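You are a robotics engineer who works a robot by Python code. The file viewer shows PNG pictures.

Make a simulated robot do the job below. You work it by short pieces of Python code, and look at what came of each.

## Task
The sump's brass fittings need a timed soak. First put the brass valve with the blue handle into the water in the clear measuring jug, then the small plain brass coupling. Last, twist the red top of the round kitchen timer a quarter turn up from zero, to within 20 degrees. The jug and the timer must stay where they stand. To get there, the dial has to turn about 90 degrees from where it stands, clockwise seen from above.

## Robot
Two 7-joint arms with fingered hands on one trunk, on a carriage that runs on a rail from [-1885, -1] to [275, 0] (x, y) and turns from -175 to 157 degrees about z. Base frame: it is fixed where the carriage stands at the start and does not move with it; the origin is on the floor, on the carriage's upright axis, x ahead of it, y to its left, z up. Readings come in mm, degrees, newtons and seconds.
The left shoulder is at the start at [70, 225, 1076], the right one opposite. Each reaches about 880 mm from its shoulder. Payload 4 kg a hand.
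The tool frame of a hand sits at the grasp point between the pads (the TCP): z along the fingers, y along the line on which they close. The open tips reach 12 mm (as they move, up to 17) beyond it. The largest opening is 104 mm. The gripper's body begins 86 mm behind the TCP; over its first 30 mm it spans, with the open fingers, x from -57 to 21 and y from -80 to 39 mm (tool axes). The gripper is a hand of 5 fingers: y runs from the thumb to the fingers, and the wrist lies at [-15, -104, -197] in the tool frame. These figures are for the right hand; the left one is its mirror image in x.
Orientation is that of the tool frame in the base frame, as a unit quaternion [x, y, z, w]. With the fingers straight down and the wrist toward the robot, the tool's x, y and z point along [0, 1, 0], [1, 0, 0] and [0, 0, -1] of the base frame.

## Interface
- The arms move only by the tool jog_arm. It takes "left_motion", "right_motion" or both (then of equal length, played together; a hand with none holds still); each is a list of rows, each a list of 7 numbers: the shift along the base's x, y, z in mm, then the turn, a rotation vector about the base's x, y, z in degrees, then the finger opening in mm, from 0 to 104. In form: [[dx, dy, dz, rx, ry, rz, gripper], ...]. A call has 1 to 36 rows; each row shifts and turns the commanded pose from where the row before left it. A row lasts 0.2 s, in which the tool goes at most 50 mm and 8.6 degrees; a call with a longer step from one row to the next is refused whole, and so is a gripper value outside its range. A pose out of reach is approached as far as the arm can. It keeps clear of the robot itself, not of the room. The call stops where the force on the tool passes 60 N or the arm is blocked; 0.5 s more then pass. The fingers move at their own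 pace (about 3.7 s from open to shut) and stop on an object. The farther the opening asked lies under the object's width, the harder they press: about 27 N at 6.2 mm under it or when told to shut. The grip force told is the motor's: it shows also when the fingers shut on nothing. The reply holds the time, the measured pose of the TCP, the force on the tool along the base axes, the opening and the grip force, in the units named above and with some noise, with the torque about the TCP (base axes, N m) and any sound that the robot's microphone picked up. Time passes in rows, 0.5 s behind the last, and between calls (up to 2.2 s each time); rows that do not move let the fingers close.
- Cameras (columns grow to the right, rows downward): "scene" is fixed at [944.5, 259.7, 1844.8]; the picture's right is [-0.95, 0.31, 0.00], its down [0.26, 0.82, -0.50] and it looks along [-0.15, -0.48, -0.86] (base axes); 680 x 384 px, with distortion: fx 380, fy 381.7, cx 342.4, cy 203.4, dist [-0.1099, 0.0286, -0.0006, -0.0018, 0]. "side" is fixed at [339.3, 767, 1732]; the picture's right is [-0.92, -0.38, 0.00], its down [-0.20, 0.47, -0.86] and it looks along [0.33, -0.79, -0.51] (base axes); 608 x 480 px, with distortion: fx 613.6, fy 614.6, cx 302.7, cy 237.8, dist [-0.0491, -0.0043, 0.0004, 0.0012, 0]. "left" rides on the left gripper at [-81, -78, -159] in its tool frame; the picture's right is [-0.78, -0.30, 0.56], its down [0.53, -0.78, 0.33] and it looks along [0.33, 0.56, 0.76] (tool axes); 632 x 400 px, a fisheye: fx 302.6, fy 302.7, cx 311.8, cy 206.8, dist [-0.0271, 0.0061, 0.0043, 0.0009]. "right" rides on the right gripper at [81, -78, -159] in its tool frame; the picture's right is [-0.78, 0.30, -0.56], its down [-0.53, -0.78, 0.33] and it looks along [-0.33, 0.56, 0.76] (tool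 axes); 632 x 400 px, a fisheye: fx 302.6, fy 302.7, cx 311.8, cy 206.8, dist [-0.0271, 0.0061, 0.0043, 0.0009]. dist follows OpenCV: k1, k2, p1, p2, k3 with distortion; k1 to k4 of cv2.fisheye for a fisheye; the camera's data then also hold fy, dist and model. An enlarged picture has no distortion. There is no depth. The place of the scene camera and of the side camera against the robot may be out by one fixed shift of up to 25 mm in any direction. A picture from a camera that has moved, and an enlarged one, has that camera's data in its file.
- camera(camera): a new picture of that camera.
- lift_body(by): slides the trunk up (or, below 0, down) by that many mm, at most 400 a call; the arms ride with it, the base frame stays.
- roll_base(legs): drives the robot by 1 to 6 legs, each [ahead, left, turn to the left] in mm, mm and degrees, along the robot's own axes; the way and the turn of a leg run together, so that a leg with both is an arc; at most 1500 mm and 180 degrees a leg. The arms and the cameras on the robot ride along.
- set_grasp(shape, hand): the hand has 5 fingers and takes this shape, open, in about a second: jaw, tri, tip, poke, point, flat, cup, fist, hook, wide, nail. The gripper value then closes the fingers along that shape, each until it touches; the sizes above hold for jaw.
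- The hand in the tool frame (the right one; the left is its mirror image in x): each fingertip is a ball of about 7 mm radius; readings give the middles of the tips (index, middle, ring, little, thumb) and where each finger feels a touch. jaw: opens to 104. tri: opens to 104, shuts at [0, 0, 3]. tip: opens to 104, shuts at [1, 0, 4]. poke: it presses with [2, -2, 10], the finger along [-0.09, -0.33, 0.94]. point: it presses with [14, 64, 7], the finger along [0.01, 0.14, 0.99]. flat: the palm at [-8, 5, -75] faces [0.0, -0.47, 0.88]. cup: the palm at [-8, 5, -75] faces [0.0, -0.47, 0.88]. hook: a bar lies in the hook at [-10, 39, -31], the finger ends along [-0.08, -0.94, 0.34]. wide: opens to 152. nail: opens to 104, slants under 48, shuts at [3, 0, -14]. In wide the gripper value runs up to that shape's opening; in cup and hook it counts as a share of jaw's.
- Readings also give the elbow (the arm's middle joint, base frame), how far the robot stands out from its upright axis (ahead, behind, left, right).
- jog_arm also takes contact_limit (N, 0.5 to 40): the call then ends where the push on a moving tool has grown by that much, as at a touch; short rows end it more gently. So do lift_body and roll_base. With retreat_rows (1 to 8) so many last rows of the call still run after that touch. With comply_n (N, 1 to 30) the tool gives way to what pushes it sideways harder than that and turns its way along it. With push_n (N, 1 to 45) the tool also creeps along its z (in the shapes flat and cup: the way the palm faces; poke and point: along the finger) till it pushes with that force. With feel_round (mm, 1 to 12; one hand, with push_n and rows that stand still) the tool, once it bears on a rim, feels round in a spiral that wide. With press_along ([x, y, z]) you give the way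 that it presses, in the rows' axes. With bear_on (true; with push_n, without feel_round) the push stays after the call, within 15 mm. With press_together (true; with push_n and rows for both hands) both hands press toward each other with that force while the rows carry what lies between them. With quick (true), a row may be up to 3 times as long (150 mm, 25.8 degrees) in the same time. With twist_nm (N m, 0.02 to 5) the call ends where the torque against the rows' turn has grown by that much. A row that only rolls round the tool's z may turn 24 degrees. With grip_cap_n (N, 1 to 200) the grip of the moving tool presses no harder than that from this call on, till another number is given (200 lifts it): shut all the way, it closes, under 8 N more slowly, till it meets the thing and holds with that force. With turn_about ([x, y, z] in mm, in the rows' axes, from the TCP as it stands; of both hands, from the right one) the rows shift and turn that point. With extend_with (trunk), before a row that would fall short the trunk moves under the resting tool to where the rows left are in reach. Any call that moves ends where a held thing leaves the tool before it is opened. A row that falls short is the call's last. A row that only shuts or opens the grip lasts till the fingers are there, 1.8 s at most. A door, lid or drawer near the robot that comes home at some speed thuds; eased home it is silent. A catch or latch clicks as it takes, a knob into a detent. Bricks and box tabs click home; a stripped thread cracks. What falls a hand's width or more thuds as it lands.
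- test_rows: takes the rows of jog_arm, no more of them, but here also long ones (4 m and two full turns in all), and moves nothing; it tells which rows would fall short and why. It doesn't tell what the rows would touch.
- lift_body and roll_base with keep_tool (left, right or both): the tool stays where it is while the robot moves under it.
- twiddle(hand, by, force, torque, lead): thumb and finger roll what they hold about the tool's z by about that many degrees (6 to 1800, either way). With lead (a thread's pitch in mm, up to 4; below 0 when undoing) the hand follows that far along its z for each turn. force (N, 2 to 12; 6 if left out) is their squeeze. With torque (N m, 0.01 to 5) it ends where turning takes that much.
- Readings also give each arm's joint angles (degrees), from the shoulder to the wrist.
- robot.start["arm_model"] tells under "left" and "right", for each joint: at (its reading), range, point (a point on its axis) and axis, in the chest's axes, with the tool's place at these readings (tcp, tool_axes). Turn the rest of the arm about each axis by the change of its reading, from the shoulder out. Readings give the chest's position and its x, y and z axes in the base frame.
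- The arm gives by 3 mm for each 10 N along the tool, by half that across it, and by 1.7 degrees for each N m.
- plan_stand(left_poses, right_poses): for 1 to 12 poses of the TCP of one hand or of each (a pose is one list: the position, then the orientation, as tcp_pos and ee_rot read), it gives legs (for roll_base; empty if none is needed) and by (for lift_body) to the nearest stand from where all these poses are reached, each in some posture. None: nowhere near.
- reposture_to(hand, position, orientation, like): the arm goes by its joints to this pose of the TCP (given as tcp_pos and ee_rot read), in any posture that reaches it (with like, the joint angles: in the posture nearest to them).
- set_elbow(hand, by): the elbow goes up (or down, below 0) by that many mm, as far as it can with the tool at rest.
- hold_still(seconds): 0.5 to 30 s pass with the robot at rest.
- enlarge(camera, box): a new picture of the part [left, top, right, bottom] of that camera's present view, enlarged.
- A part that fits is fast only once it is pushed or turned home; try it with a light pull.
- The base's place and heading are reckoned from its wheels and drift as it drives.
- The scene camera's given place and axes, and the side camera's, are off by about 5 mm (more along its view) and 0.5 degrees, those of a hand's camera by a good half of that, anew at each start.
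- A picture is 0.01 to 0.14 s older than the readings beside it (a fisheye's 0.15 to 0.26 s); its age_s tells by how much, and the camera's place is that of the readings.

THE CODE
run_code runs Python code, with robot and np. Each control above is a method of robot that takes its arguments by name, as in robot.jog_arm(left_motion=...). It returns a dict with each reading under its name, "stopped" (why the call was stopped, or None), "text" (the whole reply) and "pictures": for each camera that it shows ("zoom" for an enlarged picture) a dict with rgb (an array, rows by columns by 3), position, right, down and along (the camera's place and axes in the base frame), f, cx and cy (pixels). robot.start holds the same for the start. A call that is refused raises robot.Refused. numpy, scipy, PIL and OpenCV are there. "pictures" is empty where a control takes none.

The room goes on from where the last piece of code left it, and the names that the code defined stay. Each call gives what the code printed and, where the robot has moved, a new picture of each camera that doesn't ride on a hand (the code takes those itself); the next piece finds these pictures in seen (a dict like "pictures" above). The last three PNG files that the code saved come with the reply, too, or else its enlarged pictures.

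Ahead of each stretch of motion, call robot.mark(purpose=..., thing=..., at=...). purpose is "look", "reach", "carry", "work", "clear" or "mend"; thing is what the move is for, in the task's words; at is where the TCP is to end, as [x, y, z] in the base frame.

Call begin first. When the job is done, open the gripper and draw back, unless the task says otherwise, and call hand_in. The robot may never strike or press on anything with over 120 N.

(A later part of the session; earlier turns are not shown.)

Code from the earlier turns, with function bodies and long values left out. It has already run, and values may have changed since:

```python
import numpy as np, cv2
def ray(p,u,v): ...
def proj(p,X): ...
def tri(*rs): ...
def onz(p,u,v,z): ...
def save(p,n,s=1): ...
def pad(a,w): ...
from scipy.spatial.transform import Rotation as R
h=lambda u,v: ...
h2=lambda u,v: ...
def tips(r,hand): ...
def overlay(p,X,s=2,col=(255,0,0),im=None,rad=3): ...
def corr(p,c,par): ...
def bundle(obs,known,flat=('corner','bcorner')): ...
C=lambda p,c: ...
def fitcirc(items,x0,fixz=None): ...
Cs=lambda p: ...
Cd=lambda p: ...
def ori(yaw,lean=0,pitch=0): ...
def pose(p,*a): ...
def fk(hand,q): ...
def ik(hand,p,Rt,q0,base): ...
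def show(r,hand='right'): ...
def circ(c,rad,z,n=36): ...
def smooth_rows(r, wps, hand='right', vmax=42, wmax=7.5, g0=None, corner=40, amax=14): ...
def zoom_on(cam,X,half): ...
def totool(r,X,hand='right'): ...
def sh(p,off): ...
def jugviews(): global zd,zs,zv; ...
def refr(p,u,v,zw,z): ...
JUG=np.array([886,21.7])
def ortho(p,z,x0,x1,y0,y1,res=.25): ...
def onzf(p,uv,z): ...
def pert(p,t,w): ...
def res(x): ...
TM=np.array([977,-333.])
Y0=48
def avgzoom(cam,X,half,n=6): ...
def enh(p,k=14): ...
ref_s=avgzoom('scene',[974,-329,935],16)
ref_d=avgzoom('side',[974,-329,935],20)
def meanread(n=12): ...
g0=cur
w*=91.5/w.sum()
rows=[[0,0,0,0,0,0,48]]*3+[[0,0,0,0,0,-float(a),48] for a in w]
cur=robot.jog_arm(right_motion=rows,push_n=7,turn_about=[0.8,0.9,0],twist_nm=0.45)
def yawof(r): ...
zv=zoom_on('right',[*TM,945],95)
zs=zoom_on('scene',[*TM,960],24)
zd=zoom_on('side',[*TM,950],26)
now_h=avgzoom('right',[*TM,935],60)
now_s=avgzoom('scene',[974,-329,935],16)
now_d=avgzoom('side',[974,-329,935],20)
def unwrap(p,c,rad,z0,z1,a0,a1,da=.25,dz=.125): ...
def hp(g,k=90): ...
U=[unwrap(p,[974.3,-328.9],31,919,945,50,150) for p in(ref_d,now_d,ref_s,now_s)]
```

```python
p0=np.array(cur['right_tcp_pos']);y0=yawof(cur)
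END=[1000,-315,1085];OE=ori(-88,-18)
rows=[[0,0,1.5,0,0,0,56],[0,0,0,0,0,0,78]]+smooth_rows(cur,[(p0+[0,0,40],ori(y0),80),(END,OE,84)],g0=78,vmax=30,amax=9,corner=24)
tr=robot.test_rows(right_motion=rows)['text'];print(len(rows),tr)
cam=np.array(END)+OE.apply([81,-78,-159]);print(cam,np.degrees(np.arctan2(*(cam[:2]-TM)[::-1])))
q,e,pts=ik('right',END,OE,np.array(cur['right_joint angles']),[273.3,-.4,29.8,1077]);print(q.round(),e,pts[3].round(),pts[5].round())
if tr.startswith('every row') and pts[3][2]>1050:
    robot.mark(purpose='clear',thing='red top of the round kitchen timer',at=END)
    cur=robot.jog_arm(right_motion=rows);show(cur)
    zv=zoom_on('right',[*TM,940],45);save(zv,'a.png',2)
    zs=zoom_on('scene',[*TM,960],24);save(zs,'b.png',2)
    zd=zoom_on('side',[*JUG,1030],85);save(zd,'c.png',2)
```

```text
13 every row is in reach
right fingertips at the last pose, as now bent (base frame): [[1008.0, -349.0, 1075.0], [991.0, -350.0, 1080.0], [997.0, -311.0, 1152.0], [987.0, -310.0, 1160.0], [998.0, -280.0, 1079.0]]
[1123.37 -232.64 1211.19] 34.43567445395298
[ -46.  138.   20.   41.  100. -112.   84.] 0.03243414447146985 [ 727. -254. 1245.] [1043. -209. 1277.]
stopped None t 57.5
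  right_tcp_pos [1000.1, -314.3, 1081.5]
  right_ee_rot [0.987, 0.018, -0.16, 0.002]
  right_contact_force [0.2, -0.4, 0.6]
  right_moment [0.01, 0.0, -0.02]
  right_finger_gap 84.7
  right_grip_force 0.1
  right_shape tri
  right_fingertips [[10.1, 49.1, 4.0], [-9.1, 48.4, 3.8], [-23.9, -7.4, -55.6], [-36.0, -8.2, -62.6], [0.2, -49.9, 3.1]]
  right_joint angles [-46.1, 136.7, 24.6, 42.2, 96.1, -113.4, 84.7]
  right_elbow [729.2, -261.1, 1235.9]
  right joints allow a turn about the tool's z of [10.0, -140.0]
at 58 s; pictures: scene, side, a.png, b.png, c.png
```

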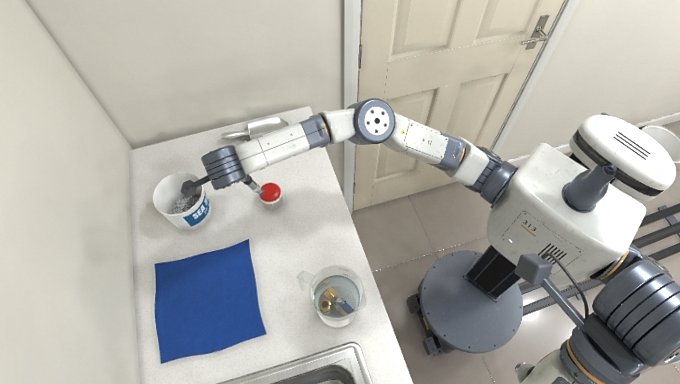

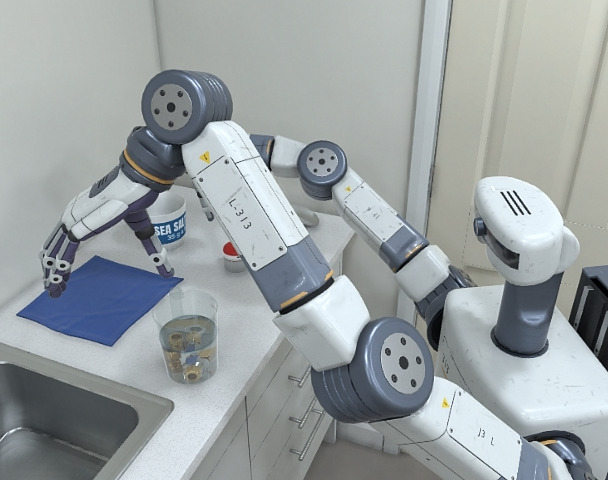

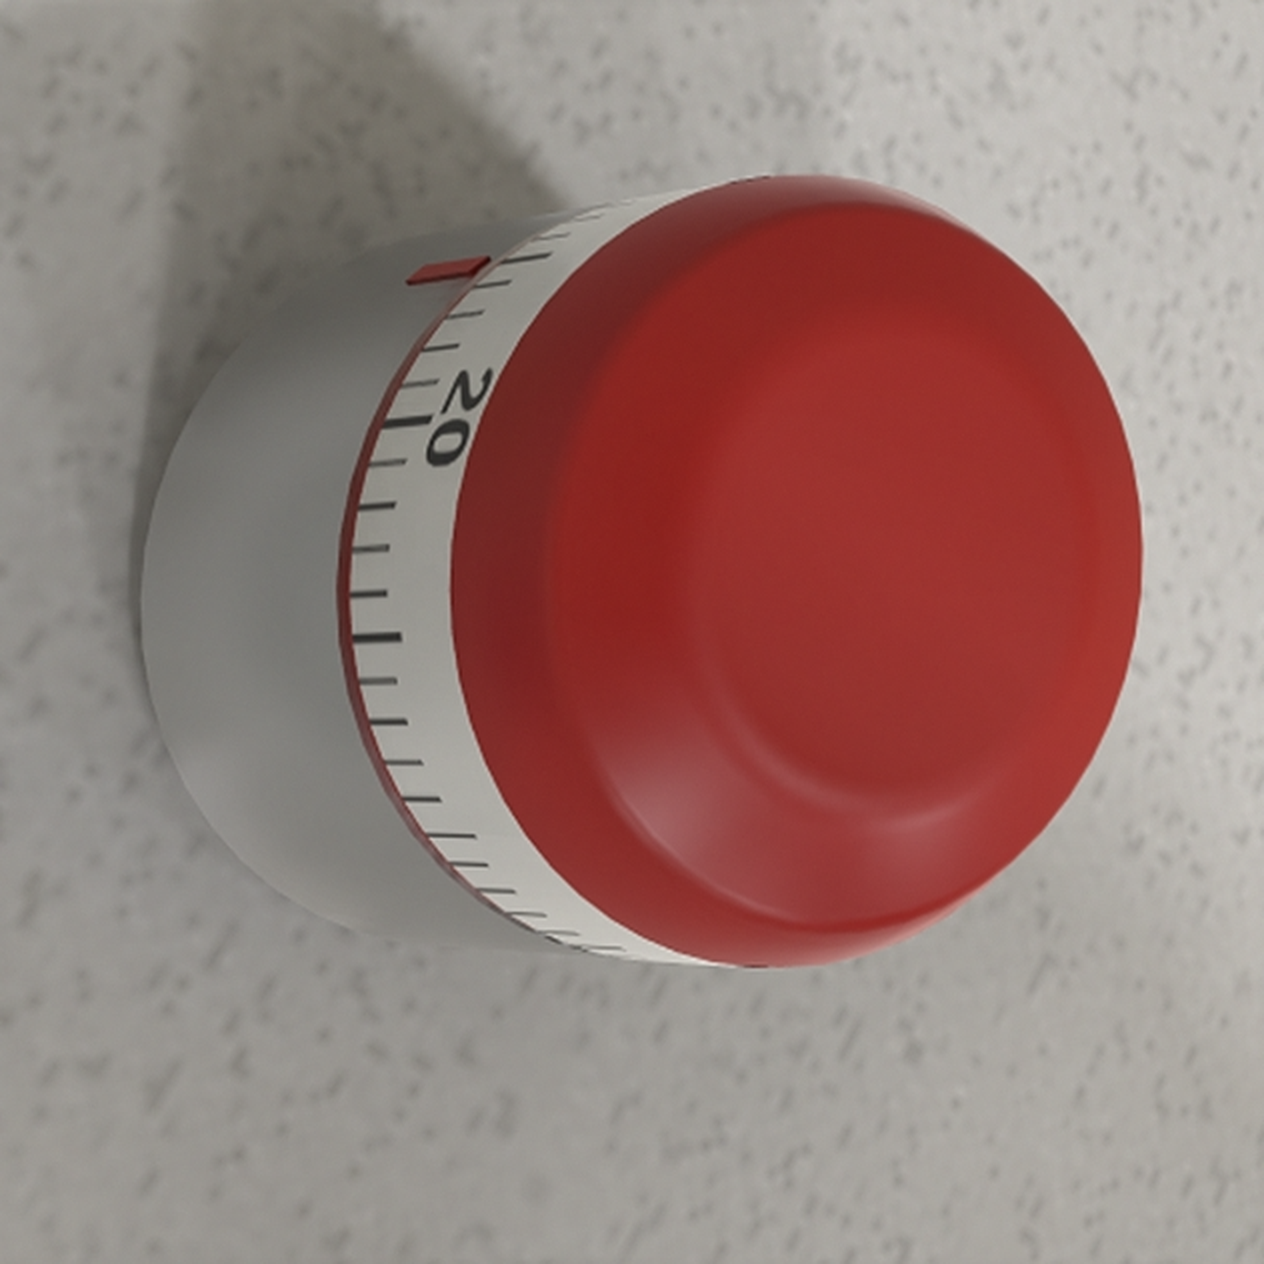

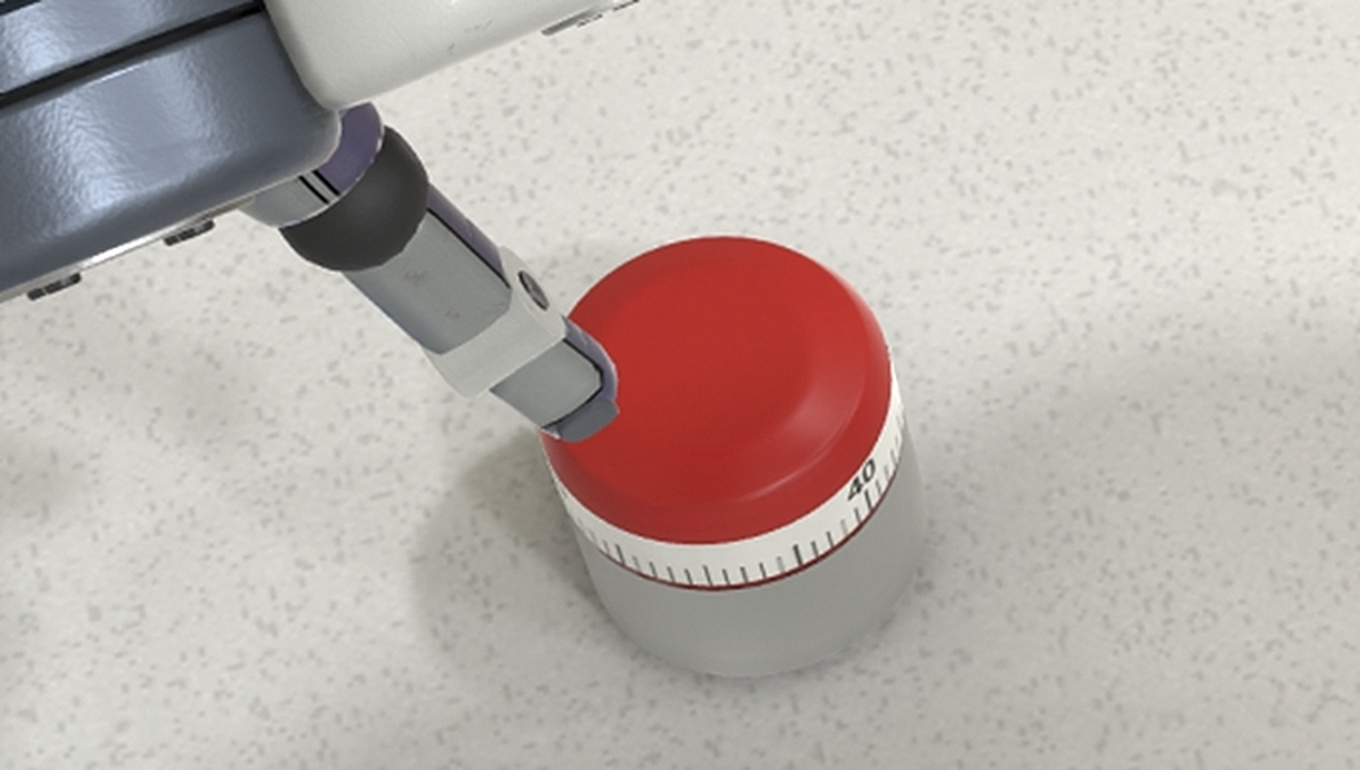

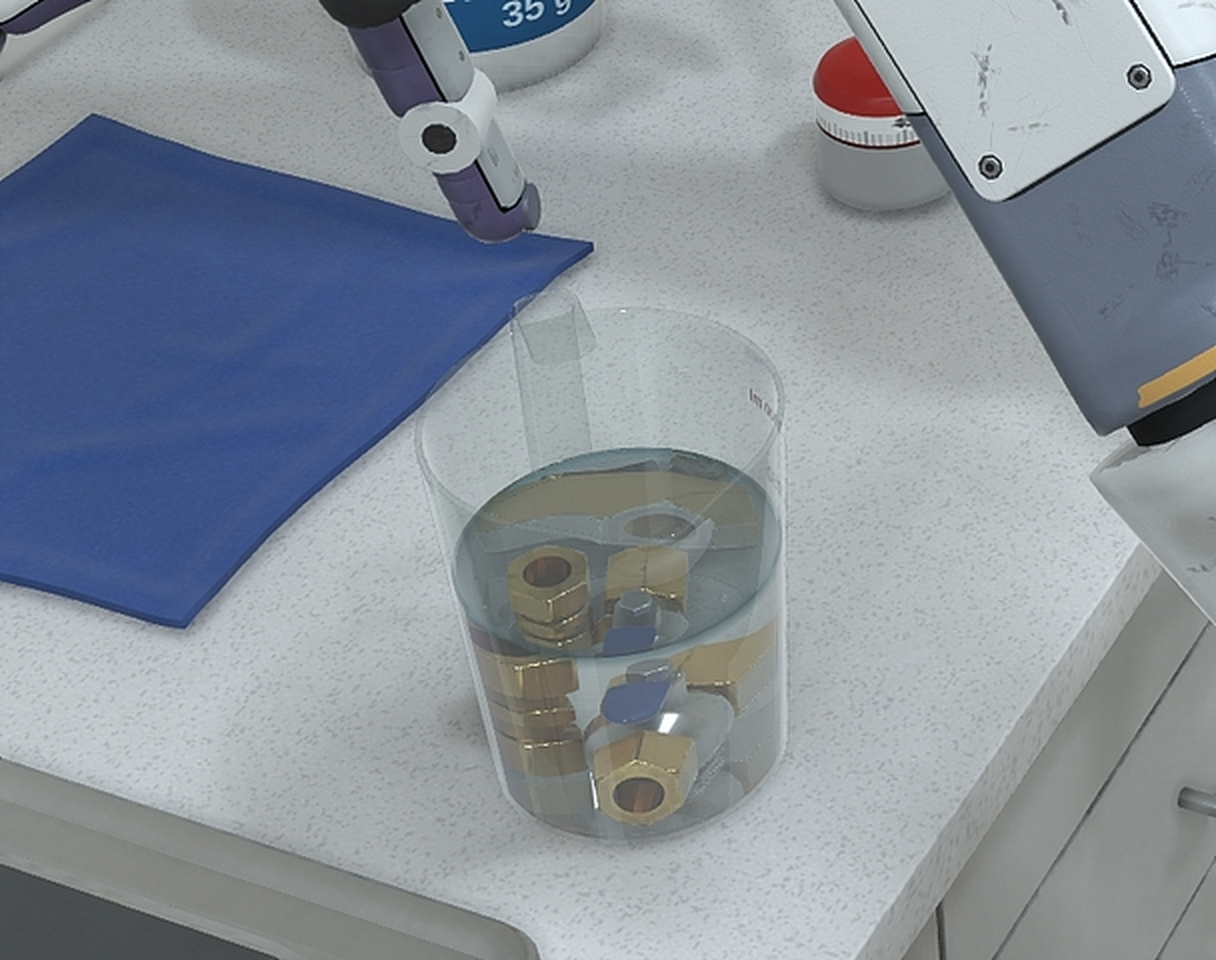

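Request:
hand_in()

```text
Handed in.
```

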